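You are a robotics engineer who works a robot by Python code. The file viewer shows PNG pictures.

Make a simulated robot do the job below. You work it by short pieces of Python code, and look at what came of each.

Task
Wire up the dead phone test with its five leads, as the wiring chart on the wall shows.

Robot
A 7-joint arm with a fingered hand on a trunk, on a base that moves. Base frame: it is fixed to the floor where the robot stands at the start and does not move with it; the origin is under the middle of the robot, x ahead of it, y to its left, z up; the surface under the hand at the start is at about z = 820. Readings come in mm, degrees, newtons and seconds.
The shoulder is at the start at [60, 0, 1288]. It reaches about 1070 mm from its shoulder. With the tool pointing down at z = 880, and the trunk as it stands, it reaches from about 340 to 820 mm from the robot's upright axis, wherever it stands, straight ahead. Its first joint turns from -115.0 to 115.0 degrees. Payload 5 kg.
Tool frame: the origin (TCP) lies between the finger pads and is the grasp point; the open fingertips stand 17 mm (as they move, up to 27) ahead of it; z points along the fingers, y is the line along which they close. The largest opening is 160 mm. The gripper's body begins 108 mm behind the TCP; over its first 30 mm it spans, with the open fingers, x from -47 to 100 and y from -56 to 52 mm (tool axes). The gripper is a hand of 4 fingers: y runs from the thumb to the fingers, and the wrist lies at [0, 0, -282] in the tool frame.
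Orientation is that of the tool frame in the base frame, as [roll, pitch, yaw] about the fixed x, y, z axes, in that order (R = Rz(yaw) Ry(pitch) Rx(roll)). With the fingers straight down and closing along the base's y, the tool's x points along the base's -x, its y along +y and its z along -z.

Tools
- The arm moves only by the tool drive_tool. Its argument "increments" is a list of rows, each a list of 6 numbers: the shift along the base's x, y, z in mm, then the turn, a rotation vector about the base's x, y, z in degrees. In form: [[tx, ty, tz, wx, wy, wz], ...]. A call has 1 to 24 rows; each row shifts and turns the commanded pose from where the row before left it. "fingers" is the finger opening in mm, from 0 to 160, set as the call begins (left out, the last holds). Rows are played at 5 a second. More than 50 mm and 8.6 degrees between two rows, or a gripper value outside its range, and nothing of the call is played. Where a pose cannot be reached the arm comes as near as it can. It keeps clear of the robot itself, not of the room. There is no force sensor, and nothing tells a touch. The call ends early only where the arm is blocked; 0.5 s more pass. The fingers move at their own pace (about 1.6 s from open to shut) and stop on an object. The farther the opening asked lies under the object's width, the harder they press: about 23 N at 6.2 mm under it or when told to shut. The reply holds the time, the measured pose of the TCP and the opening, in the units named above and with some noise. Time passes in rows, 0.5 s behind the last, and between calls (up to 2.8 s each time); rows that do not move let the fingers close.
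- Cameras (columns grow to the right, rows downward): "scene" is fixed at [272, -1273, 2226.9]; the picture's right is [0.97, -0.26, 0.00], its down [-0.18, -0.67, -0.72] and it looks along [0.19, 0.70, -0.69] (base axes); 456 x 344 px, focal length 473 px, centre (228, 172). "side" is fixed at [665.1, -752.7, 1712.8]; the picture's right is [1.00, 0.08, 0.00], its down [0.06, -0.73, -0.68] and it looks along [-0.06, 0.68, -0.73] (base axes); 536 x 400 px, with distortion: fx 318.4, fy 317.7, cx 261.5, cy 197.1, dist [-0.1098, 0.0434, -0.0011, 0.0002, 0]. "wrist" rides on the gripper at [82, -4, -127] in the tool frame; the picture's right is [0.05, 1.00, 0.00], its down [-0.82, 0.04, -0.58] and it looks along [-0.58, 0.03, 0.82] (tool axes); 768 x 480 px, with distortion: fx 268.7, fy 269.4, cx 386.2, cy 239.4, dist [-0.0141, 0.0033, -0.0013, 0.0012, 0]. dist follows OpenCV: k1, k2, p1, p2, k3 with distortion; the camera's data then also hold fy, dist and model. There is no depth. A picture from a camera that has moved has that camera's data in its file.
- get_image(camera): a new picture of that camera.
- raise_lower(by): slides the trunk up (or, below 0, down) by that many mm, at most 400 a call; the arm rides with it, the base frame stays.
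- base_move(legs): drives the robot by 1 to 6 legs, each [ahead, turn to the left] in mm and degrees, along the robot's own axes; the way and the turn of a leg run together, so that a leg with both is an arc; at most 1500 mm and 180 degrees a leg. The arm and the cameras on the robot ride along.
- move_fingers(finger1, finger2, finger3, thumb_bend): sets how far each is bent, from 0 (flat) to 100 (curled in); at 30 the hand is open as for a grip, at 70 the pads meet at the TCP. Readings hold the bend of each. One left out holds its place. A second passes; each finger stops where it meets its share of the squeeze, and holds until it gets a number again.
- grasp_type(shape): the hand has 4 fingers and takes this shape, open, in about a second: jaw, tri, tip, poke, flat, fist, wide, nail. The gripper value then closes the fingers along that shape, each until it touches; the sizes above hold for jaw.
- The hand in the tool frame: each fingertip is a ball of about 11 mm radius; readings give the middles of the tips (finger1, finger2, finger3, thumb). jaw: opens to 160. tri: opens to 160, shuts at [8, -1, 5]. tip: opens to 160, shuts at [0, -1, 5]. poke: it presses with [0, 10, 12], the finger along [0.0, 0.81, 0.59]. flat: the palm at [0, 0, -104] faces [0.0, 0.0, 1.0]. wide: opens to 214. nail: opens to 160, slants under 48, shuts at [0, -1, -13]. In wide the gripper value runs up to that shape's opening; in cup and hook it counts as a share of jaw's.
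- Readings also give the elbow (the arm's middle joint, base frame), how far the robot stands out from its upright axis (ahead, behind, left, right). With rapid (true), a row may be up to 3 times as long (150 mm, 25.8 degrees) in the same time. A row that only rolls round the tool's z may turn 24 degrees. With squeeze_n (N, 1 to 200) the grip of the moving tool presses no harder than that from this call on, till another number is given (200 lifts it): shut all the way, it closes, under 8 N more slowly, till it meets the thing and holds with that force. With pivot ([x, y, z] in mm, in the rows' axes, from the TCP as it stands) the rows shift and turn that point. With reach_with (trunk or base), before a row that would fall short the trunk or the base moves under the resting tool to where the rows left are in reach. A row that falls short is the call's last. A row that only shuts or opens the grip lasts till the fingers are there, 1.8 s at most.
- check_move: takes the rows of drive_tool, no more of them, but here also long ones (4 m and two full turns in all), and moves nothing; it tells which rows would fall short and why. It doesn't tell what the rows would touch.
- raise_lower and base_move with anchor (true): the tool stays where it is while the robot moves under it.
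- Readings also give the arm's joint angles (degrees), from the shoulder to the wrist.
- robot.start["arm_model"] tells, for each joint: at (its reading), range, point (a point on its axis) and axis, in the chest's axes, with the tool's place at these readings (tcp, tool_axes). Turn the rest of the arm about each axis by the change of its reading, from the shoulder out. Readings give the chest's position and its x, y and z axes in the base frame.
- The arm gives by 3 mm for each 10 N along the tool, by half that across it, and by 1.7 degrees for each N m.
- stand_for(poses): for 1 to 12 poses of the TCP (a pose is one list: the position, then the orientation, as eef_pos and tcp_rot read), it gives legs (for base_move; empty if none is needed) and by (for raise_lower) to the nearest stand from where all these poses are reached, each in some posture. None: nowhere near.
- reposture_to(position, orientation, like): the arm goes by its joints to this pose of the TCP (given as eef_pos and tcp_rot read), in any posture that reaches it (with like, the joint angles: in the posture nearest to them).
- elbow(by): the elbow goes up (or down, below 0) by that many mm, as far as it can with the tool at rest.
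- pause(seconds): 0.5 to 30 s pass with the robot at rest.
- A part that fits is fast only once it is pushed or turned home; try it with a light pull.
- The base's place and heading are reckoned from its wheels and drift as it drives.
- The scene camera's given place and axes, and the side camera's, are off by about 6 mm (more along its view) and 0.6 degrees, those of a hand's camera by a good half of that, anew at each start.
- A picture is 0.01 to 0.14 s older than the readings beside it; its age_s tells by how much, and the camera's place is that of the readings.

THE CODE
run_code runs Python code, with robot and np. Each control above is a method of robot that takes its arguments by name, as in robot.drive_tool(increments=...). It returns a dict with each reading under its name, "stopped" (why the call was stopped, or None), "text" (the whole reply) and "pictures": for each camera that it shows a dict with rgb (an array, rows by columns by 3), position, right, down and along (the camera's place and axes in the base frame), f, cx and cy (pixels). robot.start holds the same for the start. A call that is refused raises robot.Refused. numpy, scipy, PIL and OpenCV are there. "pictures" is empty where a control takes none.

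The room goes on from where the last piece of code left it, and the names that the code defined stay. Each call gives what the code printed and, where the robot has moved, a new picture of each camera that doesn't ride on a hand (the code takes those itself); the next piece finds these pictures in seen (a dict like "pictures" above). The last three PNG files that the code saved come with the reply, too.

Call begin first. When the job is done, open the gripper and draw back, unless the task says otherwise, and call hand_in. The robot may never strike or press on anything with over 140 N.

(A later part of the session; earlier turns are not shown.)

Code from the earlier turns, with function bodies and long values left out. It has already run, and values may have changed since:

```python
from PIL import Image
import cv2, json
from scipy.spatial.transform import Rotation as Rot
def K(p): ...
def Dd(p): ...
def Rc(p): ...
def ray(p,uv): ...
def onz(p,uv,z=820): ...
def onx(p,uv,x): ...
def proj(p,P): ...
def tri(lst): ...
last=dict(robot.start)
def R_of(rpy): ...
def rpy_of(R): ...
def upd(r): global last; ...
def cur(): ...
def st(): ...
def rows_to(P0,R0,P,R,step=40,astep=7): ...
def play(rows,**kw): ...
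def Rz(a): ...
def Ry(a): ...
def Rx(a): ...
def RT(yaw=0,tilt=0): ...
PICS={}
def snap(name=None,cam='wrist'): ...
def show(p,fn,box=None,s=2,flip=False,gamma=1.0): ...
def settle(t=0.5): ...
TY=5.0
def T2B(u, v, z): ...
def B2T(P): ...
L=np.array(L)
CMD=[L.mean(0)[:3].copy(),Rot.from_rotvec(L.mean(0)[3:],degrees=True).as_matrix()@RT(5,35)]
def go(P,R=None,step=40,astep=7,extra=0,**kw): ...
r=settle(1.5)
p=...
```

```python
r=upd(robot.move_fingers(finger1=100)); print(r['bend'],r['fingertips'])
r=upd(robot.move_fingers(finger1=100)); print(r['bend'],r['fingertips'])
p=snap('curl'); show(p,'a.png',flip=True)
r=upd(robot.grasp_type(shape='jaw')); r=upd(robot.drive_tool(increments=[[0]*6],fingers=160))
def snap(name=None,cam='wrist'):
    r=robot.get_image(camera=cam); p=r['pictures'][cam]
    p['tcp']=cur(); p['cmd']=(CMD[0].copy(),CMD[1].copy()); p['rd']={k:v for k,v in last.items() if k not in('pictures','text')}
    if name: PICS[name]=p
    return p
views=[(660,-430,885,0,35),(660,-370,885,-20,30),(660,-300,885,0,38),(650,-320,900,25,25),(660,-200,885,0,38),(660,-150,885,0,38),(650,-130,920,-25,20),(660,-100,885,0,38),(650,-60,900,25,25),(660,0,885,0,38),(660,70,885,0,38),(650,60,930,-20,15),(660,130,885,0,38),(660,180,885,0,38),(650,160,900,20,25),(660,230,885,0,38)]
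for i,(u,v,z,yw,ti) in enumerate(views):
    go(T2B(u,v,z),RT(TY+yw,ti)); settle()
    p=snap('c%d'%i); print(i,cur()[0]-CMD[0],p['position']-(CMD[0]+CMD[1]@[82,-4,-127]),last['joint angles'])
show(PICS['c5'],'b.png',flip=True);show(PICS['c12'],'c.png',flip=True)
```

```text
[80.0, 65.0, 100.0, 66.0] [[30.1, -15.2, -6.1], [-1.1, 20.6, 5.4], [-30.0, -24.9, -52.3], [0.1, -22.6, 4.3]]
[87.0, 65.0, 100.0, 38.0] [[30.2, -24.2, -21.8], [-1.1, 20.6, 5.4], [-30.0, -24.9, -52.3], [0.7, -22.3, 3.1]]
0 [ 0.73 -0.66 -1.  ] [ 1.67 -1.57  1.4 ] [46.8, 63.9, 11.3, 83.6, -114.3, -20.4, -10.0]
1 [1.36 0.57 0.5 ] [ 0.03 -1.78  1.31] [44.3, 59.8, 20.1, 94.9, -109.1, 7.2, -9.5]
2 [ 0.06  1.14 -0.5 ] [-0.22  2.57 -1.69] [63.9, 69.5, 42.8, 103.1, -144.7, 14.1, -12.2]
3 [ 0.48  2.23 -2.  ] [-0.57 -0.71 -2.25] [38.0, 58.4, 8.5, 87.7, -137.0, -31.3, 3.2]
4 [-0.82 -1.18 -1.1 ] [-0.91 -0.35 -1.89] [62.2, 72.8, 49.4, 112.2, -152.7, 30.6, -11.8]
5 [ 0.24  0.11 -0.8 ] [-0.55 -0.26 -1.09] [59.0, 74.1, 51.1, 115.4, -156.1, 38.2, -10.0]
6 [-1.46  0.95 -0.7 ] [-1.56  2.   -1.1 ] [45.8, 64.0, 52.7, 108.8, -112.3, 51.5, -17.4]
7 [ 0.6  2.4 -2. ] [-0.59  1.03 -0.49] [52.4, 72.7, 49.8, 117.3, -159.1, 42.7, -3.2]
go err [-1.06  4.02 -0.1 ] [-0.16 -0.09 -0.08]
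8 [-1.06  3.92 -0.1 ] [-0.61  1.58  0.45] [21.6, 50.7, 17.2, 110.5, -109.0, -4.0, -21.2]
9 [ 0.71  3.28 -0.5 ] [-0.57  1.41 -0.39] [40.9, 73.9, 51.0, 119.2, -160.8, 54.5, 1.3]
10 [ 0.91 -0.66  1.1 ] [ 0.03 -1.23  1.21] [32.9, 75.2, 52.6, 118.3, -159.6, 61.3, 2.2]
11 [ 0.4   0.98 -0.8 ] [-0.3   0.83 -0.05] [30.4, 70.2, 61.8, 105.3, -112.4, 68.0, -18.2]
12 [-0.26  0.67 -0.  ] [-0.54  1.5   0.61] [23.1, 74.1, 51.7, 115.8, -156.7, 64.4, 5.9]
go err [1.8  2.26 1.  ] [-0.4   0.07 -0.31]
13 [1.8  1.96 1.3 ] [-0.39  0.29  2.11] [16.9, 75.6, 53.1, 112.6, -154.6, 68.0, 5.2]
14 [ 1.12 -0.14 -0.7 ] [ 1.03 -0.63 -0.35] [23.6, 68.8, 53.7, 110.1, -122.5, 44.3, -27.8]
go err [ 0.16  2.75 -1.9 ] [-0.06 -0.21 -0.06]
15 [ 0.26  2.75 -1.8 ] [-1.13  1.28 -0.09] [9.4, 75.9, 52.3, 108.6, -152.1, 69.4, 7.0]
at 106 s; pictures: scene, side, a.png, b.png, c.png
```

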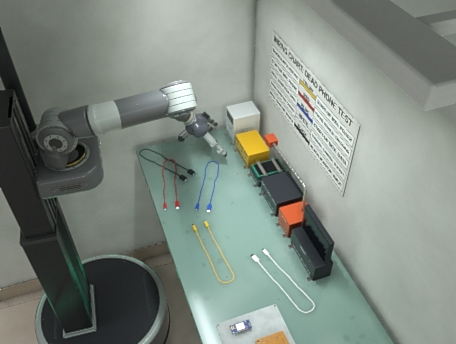

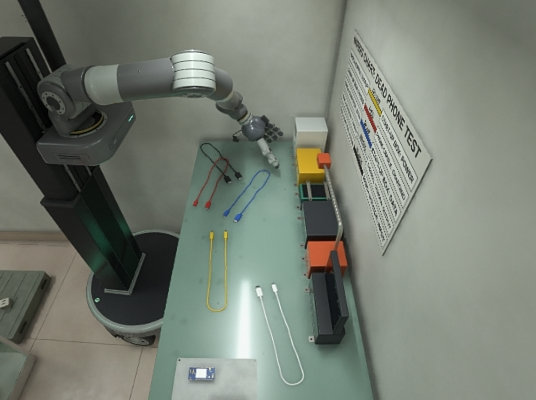

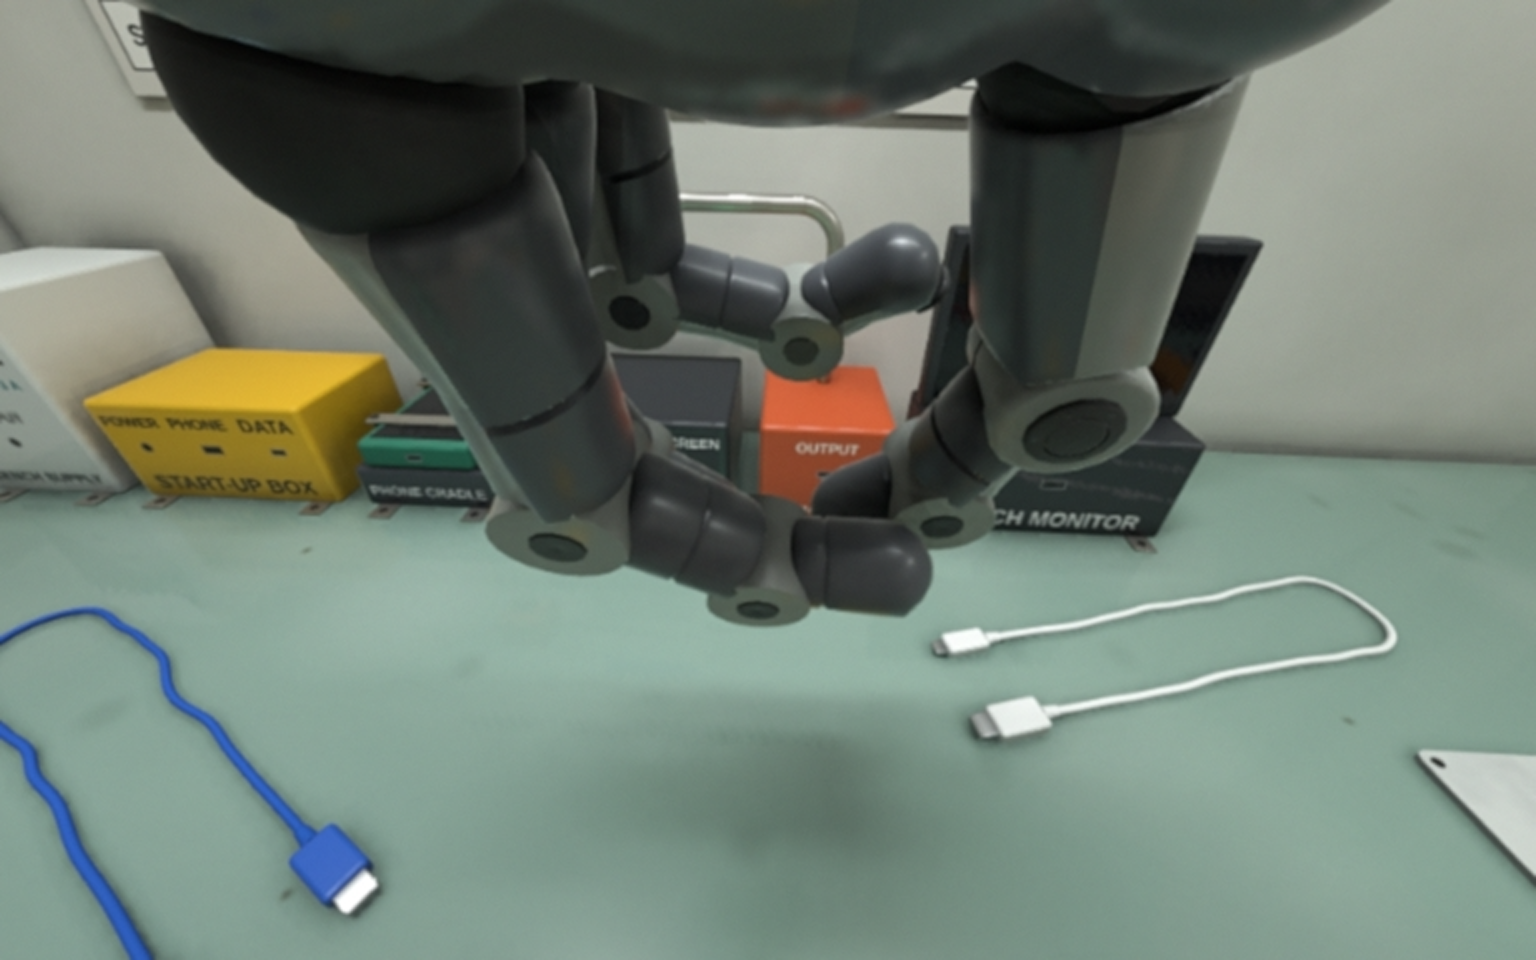

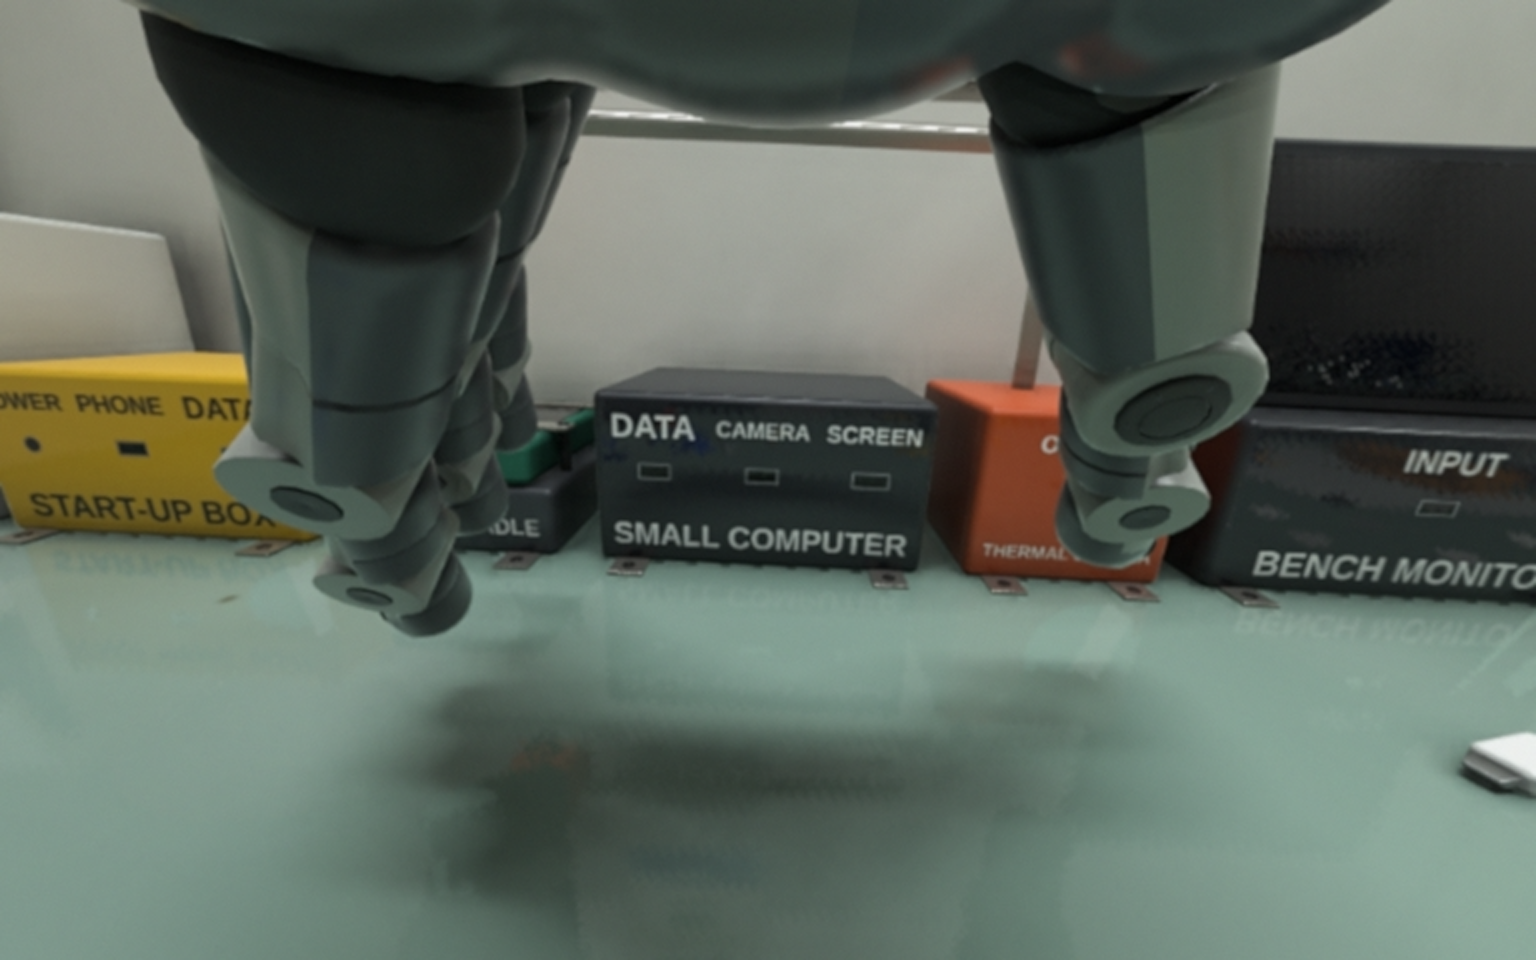

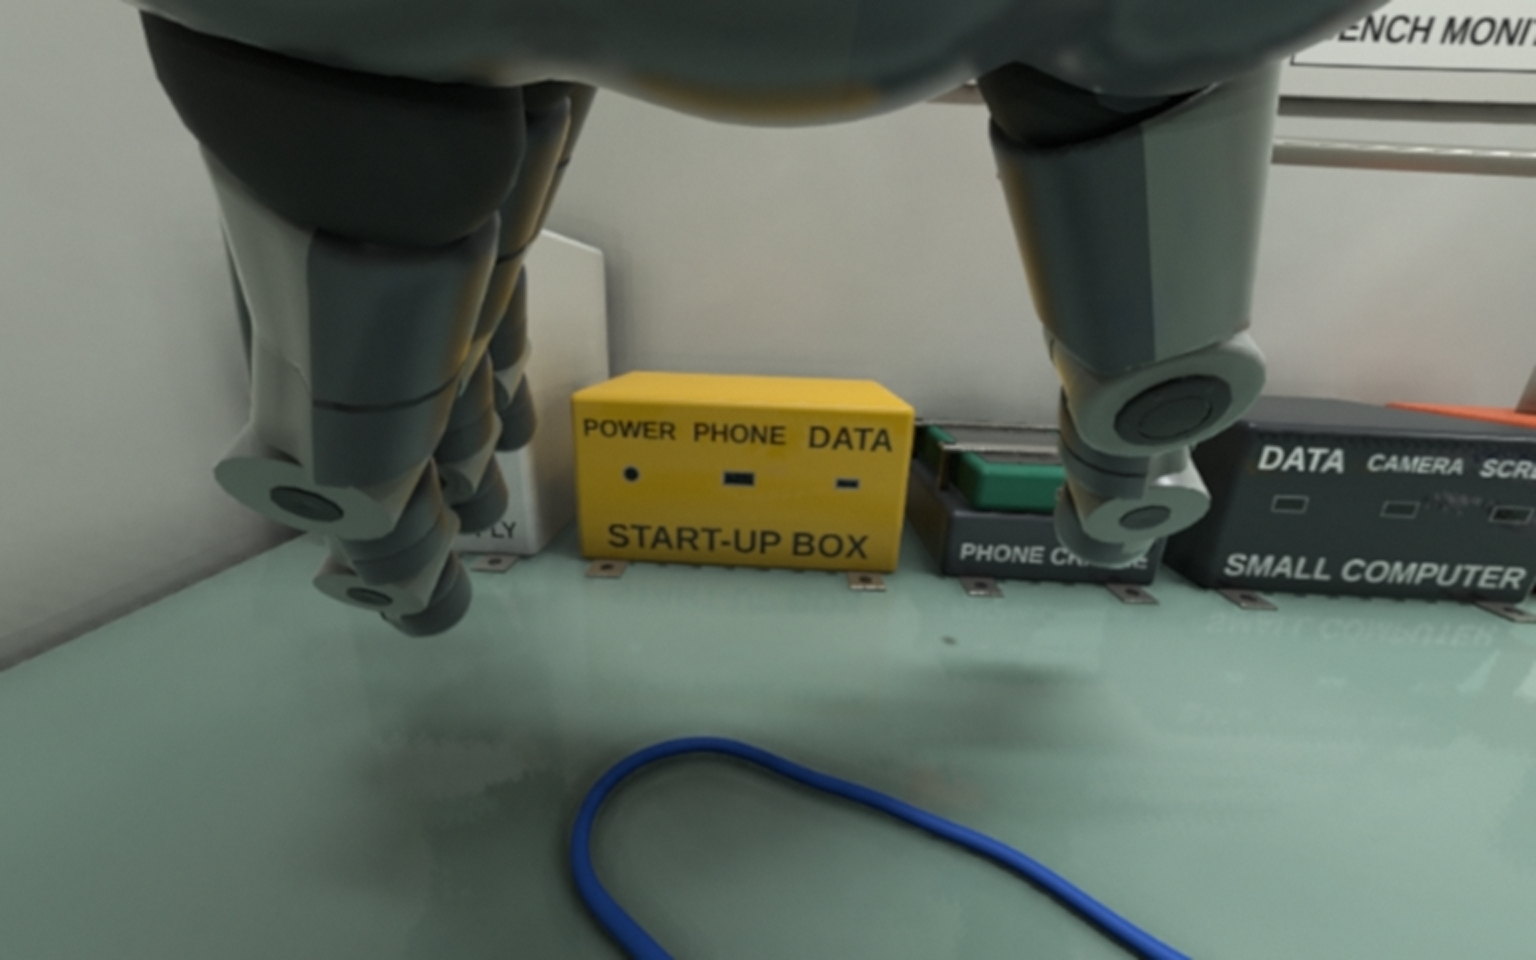

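```python
def fl(x,y,s=2): return (767.5-(x+.5)/s+0.0,479.5-(y+.5)/s+0.0)  # flipped, scaled picture -> raw pixel
pts={'sup':[('dev3',(655,511)),('dev1',(139,516))],
'pow':[('dev3',(844,520)),('dev2',(649,507)),('dev5',(132,494)),('c12',(631,473)),('c5',(33,444))],
'pho':[('dev3',(938,524)),('dev2',(741,511)),('c12',(739,479)),('c5',(132,448))],
'bdat':[('dev2',(834,515)),('dev3',(1034,529)),('dev6',(35,482)),('c12',(847,483))],
'cra':[('dev1',(599,534)),('dev2',(1022,523)),('dev3',(1226,538))],
'cdat':[('dev1',(761,541)),('dev2',(1212,531)),('dev5',(668,514)),('c5',(654,471)),('dev7',(153,491))],
'cam':[('dev1',(841,543)),('dev2',(1305,535)),('dev5',(761,517)),('c5',(761,476))],
'scr':[('dev1',(921,546)),('dev2',(1398,540)),('dev5',(855,521)),('c5',(870,481)),('dev6',(565,506))],
'thm':[('dev6',(741,514)),('dev5',(1036,528))],
'mon':[('dev1',(1342,563)),('dev5',(1344,541)),('dev7',(787,517)),('c5',(1438,508))]}
SK0={}
for k,v in pts.items():
    X,e=tri([(PICS[n],fl(*uv)) for n,uv in v]); SK0[k]=X; print(k,X,B2T(X),np.abs(e).max())
```

```text
sup [716.39 352.74 866.38] [744.41 288.96 866.38] 0.1
pow [725.08 255.8  866.8 ] [744.62 191.63 866.8 ] 0.9
pho [729.3  207.97 866.74] [744.65 143.61 866.74] 1.0
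bdat [733.15 159.93 866.42] [744.3   95.42 866.42] 1.8
cra [741.98  63.2  867.1 ] [744.66  -1.71 867.1 ] 1.0
cdat [748.7  -33.93 867.95] [742.89 -99.06 867.95] 1.4
cam [754.52 -81.48 867.44] [ 744.55 -146.93  867.44] 1.3
scr [ 759.23 -129.3   866.62] [ 745.07 -194.98  866.62] 1.8
thm [ 768.   -221.16  865.56] [ 745.8  -287.25  865.56] 0.9
mon [ 779.92 -374.87  867.16] [ 744.28 -441.42  867.16] 0.8
at 106 s; pictures: none, as the robot has not moved
```

```python
from scipy.optimize import least_squares
from scipy.sparse import lil_matrix
names=[k for k in PICS if k.startswith('dev') or (k[0]=='c' and k[1:].isdigit())]
# hand mask (raw pixels), from flipped 2x polygon
def polymask(polys):
    m=np.zeros((480,768),np.uint8)
    for pl in polys: cv2.fillPoly(m,[np.array([fl(*q) for q in pl]).round().astype(np.int32)],1)
    return cv2.dilate(m,np.ones((9,9),np.uint8))>0
HM=polymask([[(135,0),(1400,0),(1285,65),(1270,400),(1215,520),(1160,570),(1060,570),(1045,340),(980,90),(780,135),(600,95),(540,260),(545,440),(510,540),(475,640),(380,640),(305,590),(205,470),(235,400),(195,160)]])
def gray(p): return cv2.cvtColor(p['rgb'],cv2.COLOR_RGB2GRAY).astype(np.float32)
def sample(p,PW,img=None):
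    sh=PW.shape[:-1]; uv=proj(p,PW.reshape(-1,3)).reshape(*sh,2).astype(np.float32)
    img=gray(p) if img is None else img
    return cv2.remap(img,uv[...,0],uv[...,1],cv2.INTER_CUBIC,borderValue=0),uv
RES=0.5;V0,V1,Z0,Z1=345,-540,960,820
vv=np.arange(V0,V1,-RES);zz=np.arange(Z0,Z1,-RES)
G=np.stack(np.broadcast_arrays(744.5,vv[None,:],zz[:,None]),-1)@Rz(TY).T
rect={};val={}
for n in names:
    p=PICS[n]; im,uv=sample(p,G)
    ok=cv2.remap((~HM).astype(np.float32),uv[...,0],uv[...,1],cv2.INTER_LINEAR,borderValue=0)>0.99
    d=(G-p['position']); ok&=(d@p['along']>50)&(np.abs(uv[...,0]-384)<375)
    ok&=np.abs(B2T(p['position'])[1]-vv[None,:])<280
    rect[n]=im;val[n]=ok
# mosaic from the nearest valid view
best=np.full(G.shape[:2],1e9);mos=np.zeros(G.shape[:2],np.float32)
for n in names:
    d=np.linalg.norm(G-PICS[n]['position'],axis=-1); d[~val[n]]=1e9
    m=d<best; mos[m]=rect[n][m];best[m]=d[m]
Image.fromarray(mos.clip(0,255).astype(np.uint8)).save('a.png')
```

```text
at 106 s; pictures: a.png
```

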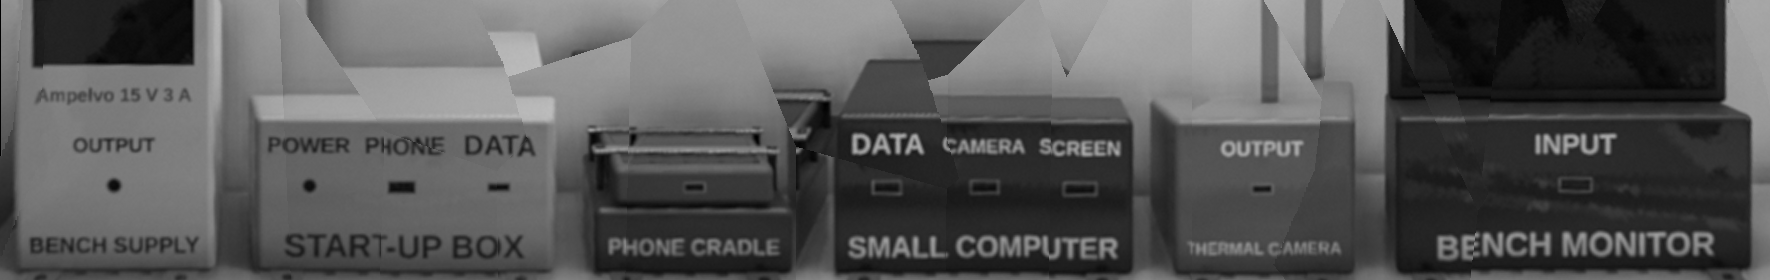

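```python
feat=[(114,185),(309,186),(401,187),(498,187),(694,187),(886,187),(985,187),(1080,189),(1262,188),(1575,184)]
feat+=[(x,96) for x in (60,110,165)]+[(x,146) for x in (92,136,288,330,385,425,483,520,870,906,965,1005,1060,1102,1240,1284,1553,1597)]
feat+=[(x,246) for x in (50,95,140,178,310,355,400,450,500,630,675,720,760,870,920,975,1030,1090,1210,1260,1315,1460,1510,1570,1630,1690)]
def subpix(r):
    _,mx,_,(x,y)=cv2.minMaxLoc(r)
    if 0<x<r.shape[1]-1 and 0<y<r.shape[0]-1:
        dx=.5*(r[y,x-1]-r[y,x+1])/(r[y,x-1]-2*r[y,x]+r[y,x+1]); dy=.5*(r[y-1,x]-r[y+1,x])/(r[y-1,x]-2*r[y,x]+r[y+1,x])
        return x+dx,y+dy,mx
    return x,y,-1
obs=[];FP=[];TEMPL=[]
hw,hh,sr=24,15,10
for fi,(x,y) in enumerate(feat):
    W=G[y,x]; FP.append(W)
    c=[n for n in names if val[n][y-hh-4:y+hh+5,x-hw-4:x+hw+5].all()]
    c.sort(key=lambda n:np.linalg.norm(W-PICS[n]['position']))
    if len(c)<2: TEMPL.append(None);continue
    T=rect[c[0]][y-hh:y+hh+1,x-hw:x+hw+1]; TEMPL.append(T)
    for n in c:
        r_=cv2.matchTemplate(rect[n][y-hh-sr:y+hh+sr+1,x-hw-sr:x+hw+sr+1],T,cv2.TM_CCOEFF_NORMED)
        a,b,mx=subpix(r_)
        if mx>0.8:
            Wn=T2B(744.5,V0-(x+a-sr)*RES,Z0-(y+b-sr)*RES)
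            obs.append((names.index(n),fi,proj(PICS[n],Wn)))
print(len(obs),len(feat))
oi=np.array([o[0] for o in obs]);of=np.array([o[1] for o in obs]);ouv=np.array([o[2] for o in obs])
p0=PICS['dev1'];KW=K(p0);DW=Dd(p0)
on=cv2.undistortPoints(ouv[:,None,:],KW,DW)[:,0]
N=len(names);M=len(feat)
C0=np.array([PICS[n]['position'] for n in names]);RC0=np.array([Rc(PICS[n]) for n in names])
RT0=np.array([PICS[n]['tcp'][1] for n in names]);PT0=np.array([PICS[n]['tcp'][0] for n in names])
FP=np.array(FP)
def unpack(x):
    m=x[:6];c=x[6:6+6*N].reshape(N,6);X=FP+x[6+6*N:].reshape(M,3)
    C=C0+np.einsum('nij,j->ni',RC0,m[:3])+c[:,:3]
    R=Rot.from_rotvec(c[:,3:],degrees=True).as_matrix()@RC0@Rot.from_rotvec(m[3:],degrees=True).as_matrix()
    return m,c,X,C,R
def res(x):
    m,c,X,C,R=unpack(x)
    q=np.einsum('nji,nj->ni',R[oi],X[of]-C[oi]); e=(q[:,:2]/q[:,2:]-on)*269/0.15
    return np.r_[e.ravel(),(c[:,:3]/0.7).ravel(),(c[:,3:]/0.15).ravel(),m[:3]/3,m[3:]/0.35,(X-FP).ravel()/30]
sol=least_squares(res,np.zeros(6+6*N+3*M),loss='soft_l1',f_scale=2)
m,c,X,C,R=unpack(sol.x); print('mount',m); print('rms px',np.std(res(sol.x)[:2*len(obs)])*.15)
cov=np.linalg.inv(sol.jac.T@sol.jac);print('sd',np.sqrt(np.diag(cov))[:6])
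print(np.c_[c,np.bincount(oi,minlength=N)])
print(np.array([B2T(q) for q in X]))
```

```text
365 57
mount [ 4.84  0.38  1.01  0.01 -0.15  0.09]
rms px 0.03496970485279924
sd [0.8  1.23 0.91 0.14 0.07 0.06]
[[-0.14  0.07  0.03 -0.02 -0.01  0.05 21.  ]
 [-0.69  0.4  -0.36  0.04  0.13  0.01 18.  ]
 [ 0.35 -0.56  0.2  -0.02 -0.05  0.03 21.  ]
 [ 0.88 -0.23  0.22 -0.03 -0.06 -0.01 14.  ]
 [-0.54 -0.12  0.04 -0.07  0.03  0.03 15.  ]
 [-0.01  0.45  0.63  0.06 -0.14  0.04  9.  ]
 [ 0.44 -0.44 -0.71 -0.07  0.05 -0.07  7.  ]
 [-0.6   0.15 -0.53  0.02  0.16  0.01  8.  ]
 [ 0.56  0.79 -0.55  0.07  0.04  0.02  9.  ]
 [-0.15 -0.75  0.48 -0.   -0.06 -0.1   8.  ]
 [ 0.09  0.1   0.75  0.06 -0.14  0.02 14.  ]
 [-0.39 -0.17  0.78  0.02 -0.02  0.01 20.  ]
 [-0.37  0.35  0.04  0.01  0.04 -0.03 17.  ]
 [ 0.25 -0.42  0.1  -0.02 -0.05  0.03 20.  ]
 [ 1.01 -0.45 -0.27  0.06  0.01 -0.06 16.  ]
 [-0.05  0.01 -0.42 -0.03 -0.04  0.   17.  ]
 [ 0.13  0.25  0.02 -0.01 -0.03 -0.01 10.  ]
 [-0.12 -0.1   0.09 -0.01  0.01 -0.01 17.  ]
 [-0.22  0.32 -0.11  0.01  0.04  0.04 20.  ]
 [ 0.04 -1.09  0.28 -0.03  0.03 -0.04 20.  ]
 [ 0.23  0.39 -0.41 -0.03  0.06  0.1  16.  ]
 [-0.76  0.65  0.39  0.1  -0.03 -0.15 25.  ]
 [ 0.18  0.08 -0.66  0.03  0.07  0.02 23.  ]]
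[[ 745.19  292.32  866.71]
 [ 745.3   195.44  866.35]
 [ 745.23  147.5   866.58]
 [ 745.18  100.09  866.49]
 [ 745.12    2.44  866.7 ]
 [ 745.06  -94.46  866.45]
 [ 744.61 -143.01  866.4 ]
 [ 745.01 -190.72  866.21]
 [ 745.   -282.97  866.74]
 [ 745.   -438.    866.53]
 [ 744.5   315.    912.  ]
 [ 745.49  294.32  911.08]
 [ 745.43  266.87  911.02]
 [ 745.35  303.28  886.14]
 [ 745.45  281.38  886.06]
 [ 745.51  205.95  886.25]
 [ 745.56  184.97  886.22]
 [ 745.52  155.48  887.04]
 [ 745.53  135.47  887.06]
 [ 745.43  107.98  886.12]
 [ 745.48   89.1   886.89]
 [ 745.35  -85.62  885.45]
 [ 745.36 -103.8   885.38]
 [ 745.37 -132.96  886.72]
 [ 745.43 -153.    886.67]
 [ 745.34 -180.83  887.71]
 [ 745.29 -201.85  887.75]
 [ 745.47 -271.87  887.64]
 [ 745.46 -293.93  887.59]
 [ 745.39 -426.95  885.54]
 [ 745.4  -449.07  885.5 ]
 [ 745.6   324.43  836.14]
 [ 745.5   301.95  836.15]
 [ 745.64  279.51  836.02]
 [ 745.68  260.44  835.96]
 [ 745.62  195.    836.17]
 [ 745.59  172.52  836.24]
 [ 745.62  147.97  836.88]
 [ 745.59  122.94  836.94]
 [ 745.56   99.15  836.81]
 [ 745.47   34.38  837.2 ]
 [ 745.5    11.92  837.11]
 [ 745.49  -10.52  837.05]
 [ 745.47  -30.54  836.99]
 [ 745.43  -86.48  837.06]
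 [ 745.42 -111.41  836.9 ]
 [ 745.43 -137.93  836.61]
 [ 745.45 -165.47  836.49]
 [ 745.45 -195.78  837.53]
 [ 745.49 -256.82  837.61]
 [ 745.5  -281.85  837.57]
 [ 745.59 -309.44  837.48]
 [ 745.6  -379.81  837.02]
 [ 745.58 -405.31  835.24]
 [ 745.5  -435.47  835.23]
 [ 745.45 -465.61  835.14]
 [ 745.4  -495.79  835.07]]
at 106 s; pictures: none, as the robot has not moved
```

```python
MOUNT=m.copy()
def setpose(p,C,R):
    q=dict(p); q['position']=np.array(C); q['right'],q['down'],q['along']=R[:,0],R[:,1],R[:,2]; return q
def corr(p):
    if p.get('corr'): return p
    R0=Rc(p); q=setpose(p,p['position']+R0@MOUNT[:3],R0@Rot.from_rotvec(MOUNT[3:],degrees=True).as_matrix()); q['corr']=True; return q
BA={n:setpose(PICS[n],C[i],R[i]) for i,n in enumerate(names)}
# camera in tool frame
ct=np.array([RT0[i].T@(C[i]-PT0[i]) for i in range(N)]);print('vs eef',ct.mean(0),ct.std(0))
idx=[i for i,n in enumerate(names) if 'cmd' in PICS[n]]
ct2=np.array([PICS[names[i]]['cmd'][1].T@(C[i]-PICS[names[i]]['cmd'][0]) for i in idx]);print('vs cmd',ct2.mean(0),ct2.std(0))
CT=ct.mean(0); RCT=Rot.from_matrix([RT0[i].T@R[i] for i in range(N)]).mean().as_matrix(); print(RCT.T)
tp=np.array([C[i]-R[i]@RCT.T@CT for i in range(N)])
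print('true tcp - eef',(tp-PT0).std(0)); print('true tcp - cmd',np.array([tp[i]-PICS[names[i]]['cmd'][0] for i in idx]))
UF=745.3
RES=0.25
vv=np.arange(V0,V1,-RES);zz=np.arange(Z0,Z1,-RES)
G=np.stack(np.broadcast_arrays(UF,vv[None,:],zz[:,None]),-1)@Rz(TY).T
acc=np.zeros(G.shape);wt=np.zeros(G.shape[:2])
for n in names:
    p=BA[n]; im,uv=sample(p,G,p['rgb'].astype(np.float32))
    ok=cv2.remap((~HM).astype(np.float32),uv[...,0],uv[...,1],cv2.INTER_LINEAR,borderValue=0)>0.99
    d=(G-p['position']); ok&=(d@p['along']>50)&(np.abs(uv[...,0]-384)<375)
    w=ok*(250/np.linalg.norm(d,axis=-1))**12
    w=w*np.clip(cv2.distanceTransform(ok.astype(np.uint8),cv2.DIST_L2,3)/40,0,1)
    acc+=im*w[...,None];wt+=w
MOS=(acc/np.maximum(wt,1e-9)[...,None]).astype(np.float32)
Image.fromarray(MOS[::2,::2].clip(0,255).astype(np.uint8)).save('a.png')
SKN=['sup','pow','pho','bdat','cra','cdat','cam','scr','thm','mon']
SK={k:B2T(X[i]) for i,k in enumerate(SKN)}
def mcrop(v,z,hw=12,hh=8,s=4):
    M_=np.array([[1/s,0,(V0-v-hw)/RES],[0,1/s,(Z0-z-hh)/RES]])
    return cv2.warpAffine(MOS,M_,(int(2*hw/RES*s),int(2*hh/RES*s)),flags=cv2.INTER_CUBIC|cv2.WARP_INVERSE_MAP)
t=[mcrop(*SK[k][1:]) for k in SKN]; t=[(a-a.min())/(a.max()-a.min())*255 for a in t]
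t+=[t[0]*0]*2
Image.fromarray(np.vstack([np.hstack(t[i:i+4]) for i in (0,4,8)]).astype(np.uint8)).save('b.png')
```

```text
vs eef [  81.71   -0.14 -127.29] [0.7  0.79 0.52]
vs cmd [  81.69    1.26 -126.39] [1.   1.02 0.67]
[[ 0.05  1.    0.  ]
 [-0.82  0.04 -0.58]
 [-0.58  0.03  0.82]]
true tcp - eef [0.55 0.75 0.56]
true tcp - cmd [[ 1.54 -0.21 -0.19]
 [ 1.82  0.09  0.48]
 [ 0.71  1.5  -1.14]
 [-0.02  0.44 -1.82]
 [-0.45  0.26 -1.39]
 [-0.13  0.91 -1.49]
 [-0.12  2.01 -1.28]
 [ 1.08  1.7  -1.46]
 [-0.59  2.67 -0.77]
 [ 0.27  2.61 -0.96]
 [ 0.62 -0.42  0.69]
 [ 0.66  1.43 -0.39]
 [ 0.24  0.94  0.23]
 [ 0.56  1.29  0.96]
 [ 0.81  0.85 -0.41]
 [ 0.    2.27 -0.71]]
at 106 s; pictures: a.png, b.png
```

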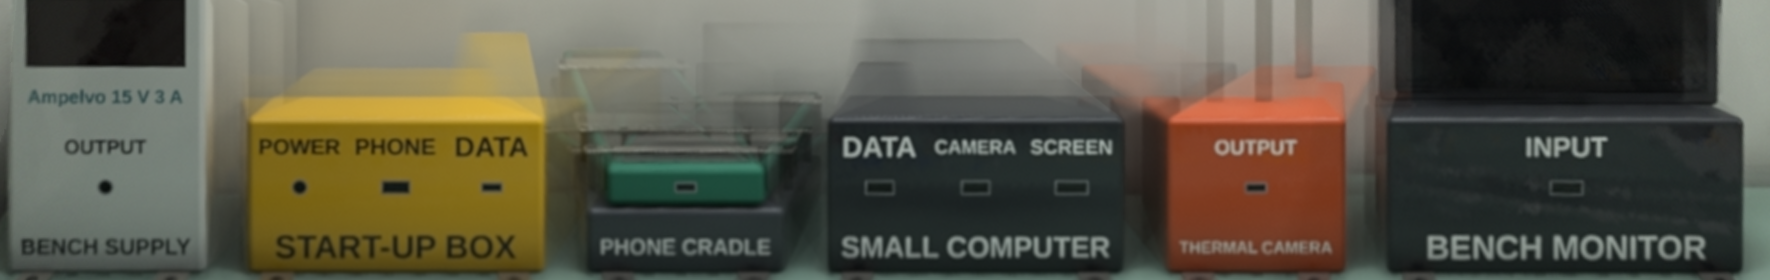

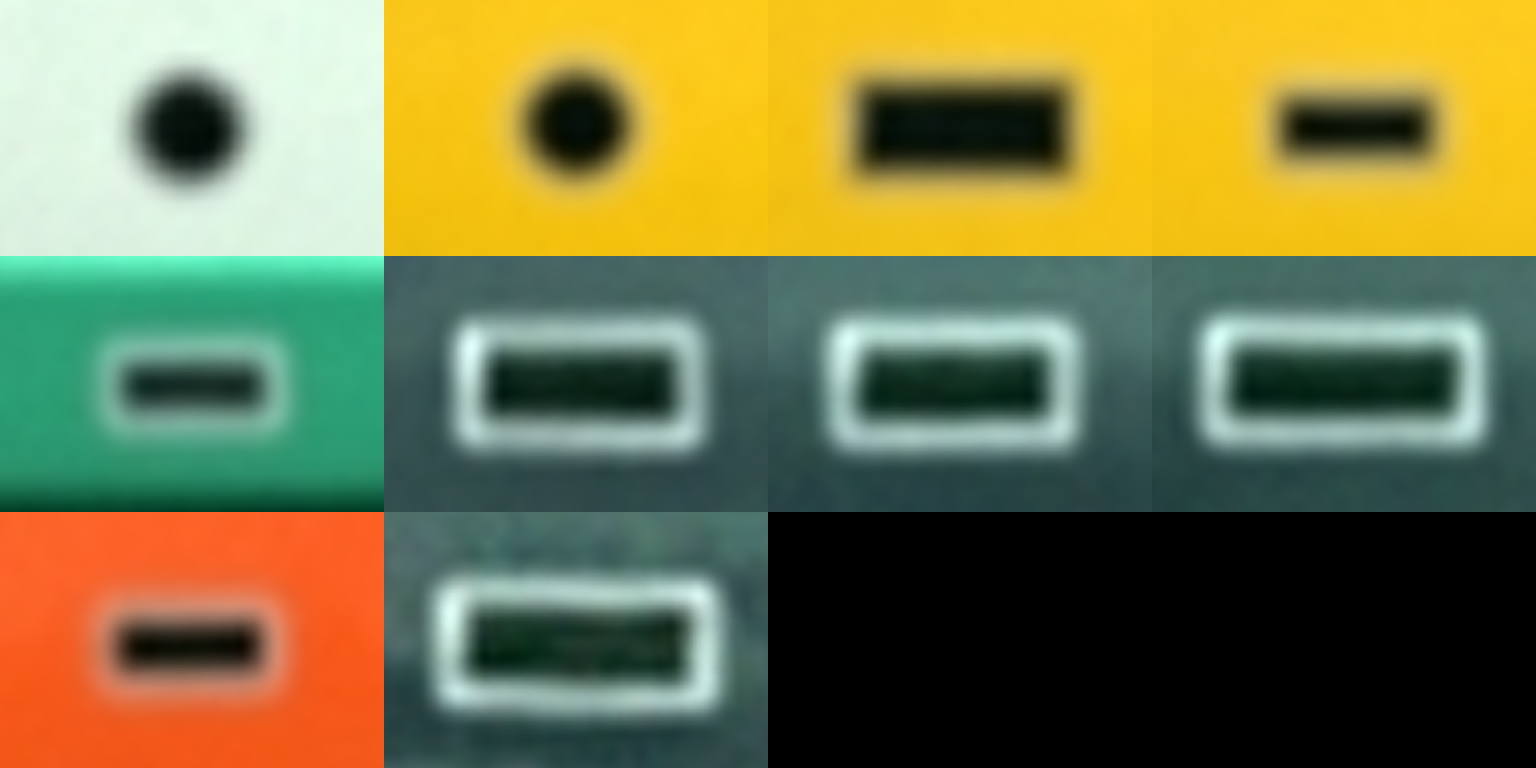

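```python
def sym_center(k):
    v,z=SK[k][1:]
    for it in range(3):
        a=cv2.cvtColor(mcrop(v,z,12,8,2),cv2.COLOR_RGB2GRAY); a=a-cv2.GaussianBlur(a,(0,0),25)
        b=a[::-1,::-1][12:-12,12:-12].copy()
        x,y,mx=subpix(cv2.matchTemplate(a,b,cv2.TM_CCOEFF_NORMED))
        dx=(x-12)/2-0.5;dy=(y-12)/2-0.5
        v-=dx*RES/2;z-=dy*RES/2
    return np.array([745.2,v,z])
for k in SKN: print(k,SK[k],sym_center(k))
SK={k:sym_center(k) for k in SKN}
go(T2B(600,180,960),RT(TY,15))
for i,(x,y,z) in enumerate([(470,230,940),(480,100,930),(520,0,930),(540,-130,930),(690,-330,930)]):
    go([x,y,z],RT(TY,0)); settle(); p=snap('top%d'%i); st()
def ortho(p,x0,x1,y0,y1,z=824,res=0.5):
    xs=np.arange(x1,x0,-res);ys=np.arange(y1,y0,-res)
    Gd=np.stack(np.broadcast_arrays(xs[:,None],ys[None,:],z),-1).astype(float)
    return sample(p,Gd,p['rgb'])[0]
show(PICS['top1'],'a.png',flip=True);show(PICS['top3'],'b.png',flip=True);show(PICS['top4'],'c.png',flip=True)
```

```text
sup [745.19 292.32 866.71] [745.2  292.52 866.66]
pow [745.3  195.44 866.35] [745.2  195.39 866.61]
pho [745.23 147.5  866.58] [745.2  147.32 866.59]
bdat [745.18 100.09 866.49] [745.2   99.35 866.54]
cra [745.12   2.44 866.7 ] [745.2    2.4  866.54]
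cdat [745.06 -94.46 866.45] [745.2  -94.69 866.42]
cam [ 744.61 -143.01  866.4 ] [ 745.2  -142.59  866.39]
scr [ 745.01 -190.72  866.21] [ 745.2  -190.64  866.37]
thm [ 745.   -282.97  866.74] [ 745.2  -282.76  866.34]
mon [ 745.   -438.    866.53] [ 745.2  -438.09  866.25]
go err [-0.43  2.09 -2.6 ] [-0.08 -0.21 -0.13]
t 108.8 pos [470.9, 232.4, 938.3] rot [-179.9, -0.1, -175.0] w 159.5 J [22.8, 69.0, 66.6, 116.5, -99.3, 71.4, -28.3] elb [413.7, -108.4, 1409.1] chest [0.6, 0.5, 1283.6]
go err [-0.6  3.  -1.4] [-0.02  0.2   0.  ]
t 110.5 pos [479.7, 102.9, 928.5] rot [-179.9, -0.2, -175.0] w 159.5 J [40.3, 66.4, 64.5, 123.3, -100.0, 66.7, -38.1] elb [360.6, -205.6, 1425.5] chest [0.5, 0.6, 1284.2]
t 112.1 pos [519.5, 2.6, 930.7] rot [-179.9, -0.2, -175.0] w 159.5 J [50.6, 65.3, 62.6, 118.6, -96.0, 65.2, -54.6] elb [316.4, -253.4, 1427.8] chest [-0.2, 0.5, 1283.7]
t 113.8 pos [540.2, -127.5, 929.3] rot [-179.9, -0.2, -175.0] w 159.5 J [61.9, 65.3, 60.4, 111.7, -92.0, 64.9, -74.4] elb [258.7, -298.9, 1427.5] chest [-0.2, 0.4, 1283.3]
go err [ 1.2  2.7 -1.3] [ 0.07  0.31 -0.  ]
t 116.1 pos [689.6, -327.4, 927.4] rot [-179.9, 0.2, -174.9] w 159.5 J [52.0, 77.8, 54.4, 60.4, -82.2, 79.0, -119.2] elb [321.1, -282.8, 1346.2] chest [0.6, -0.1, 1286.3]
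at 116 s; pictures: scene, side, a.png, b.png, c.png
```

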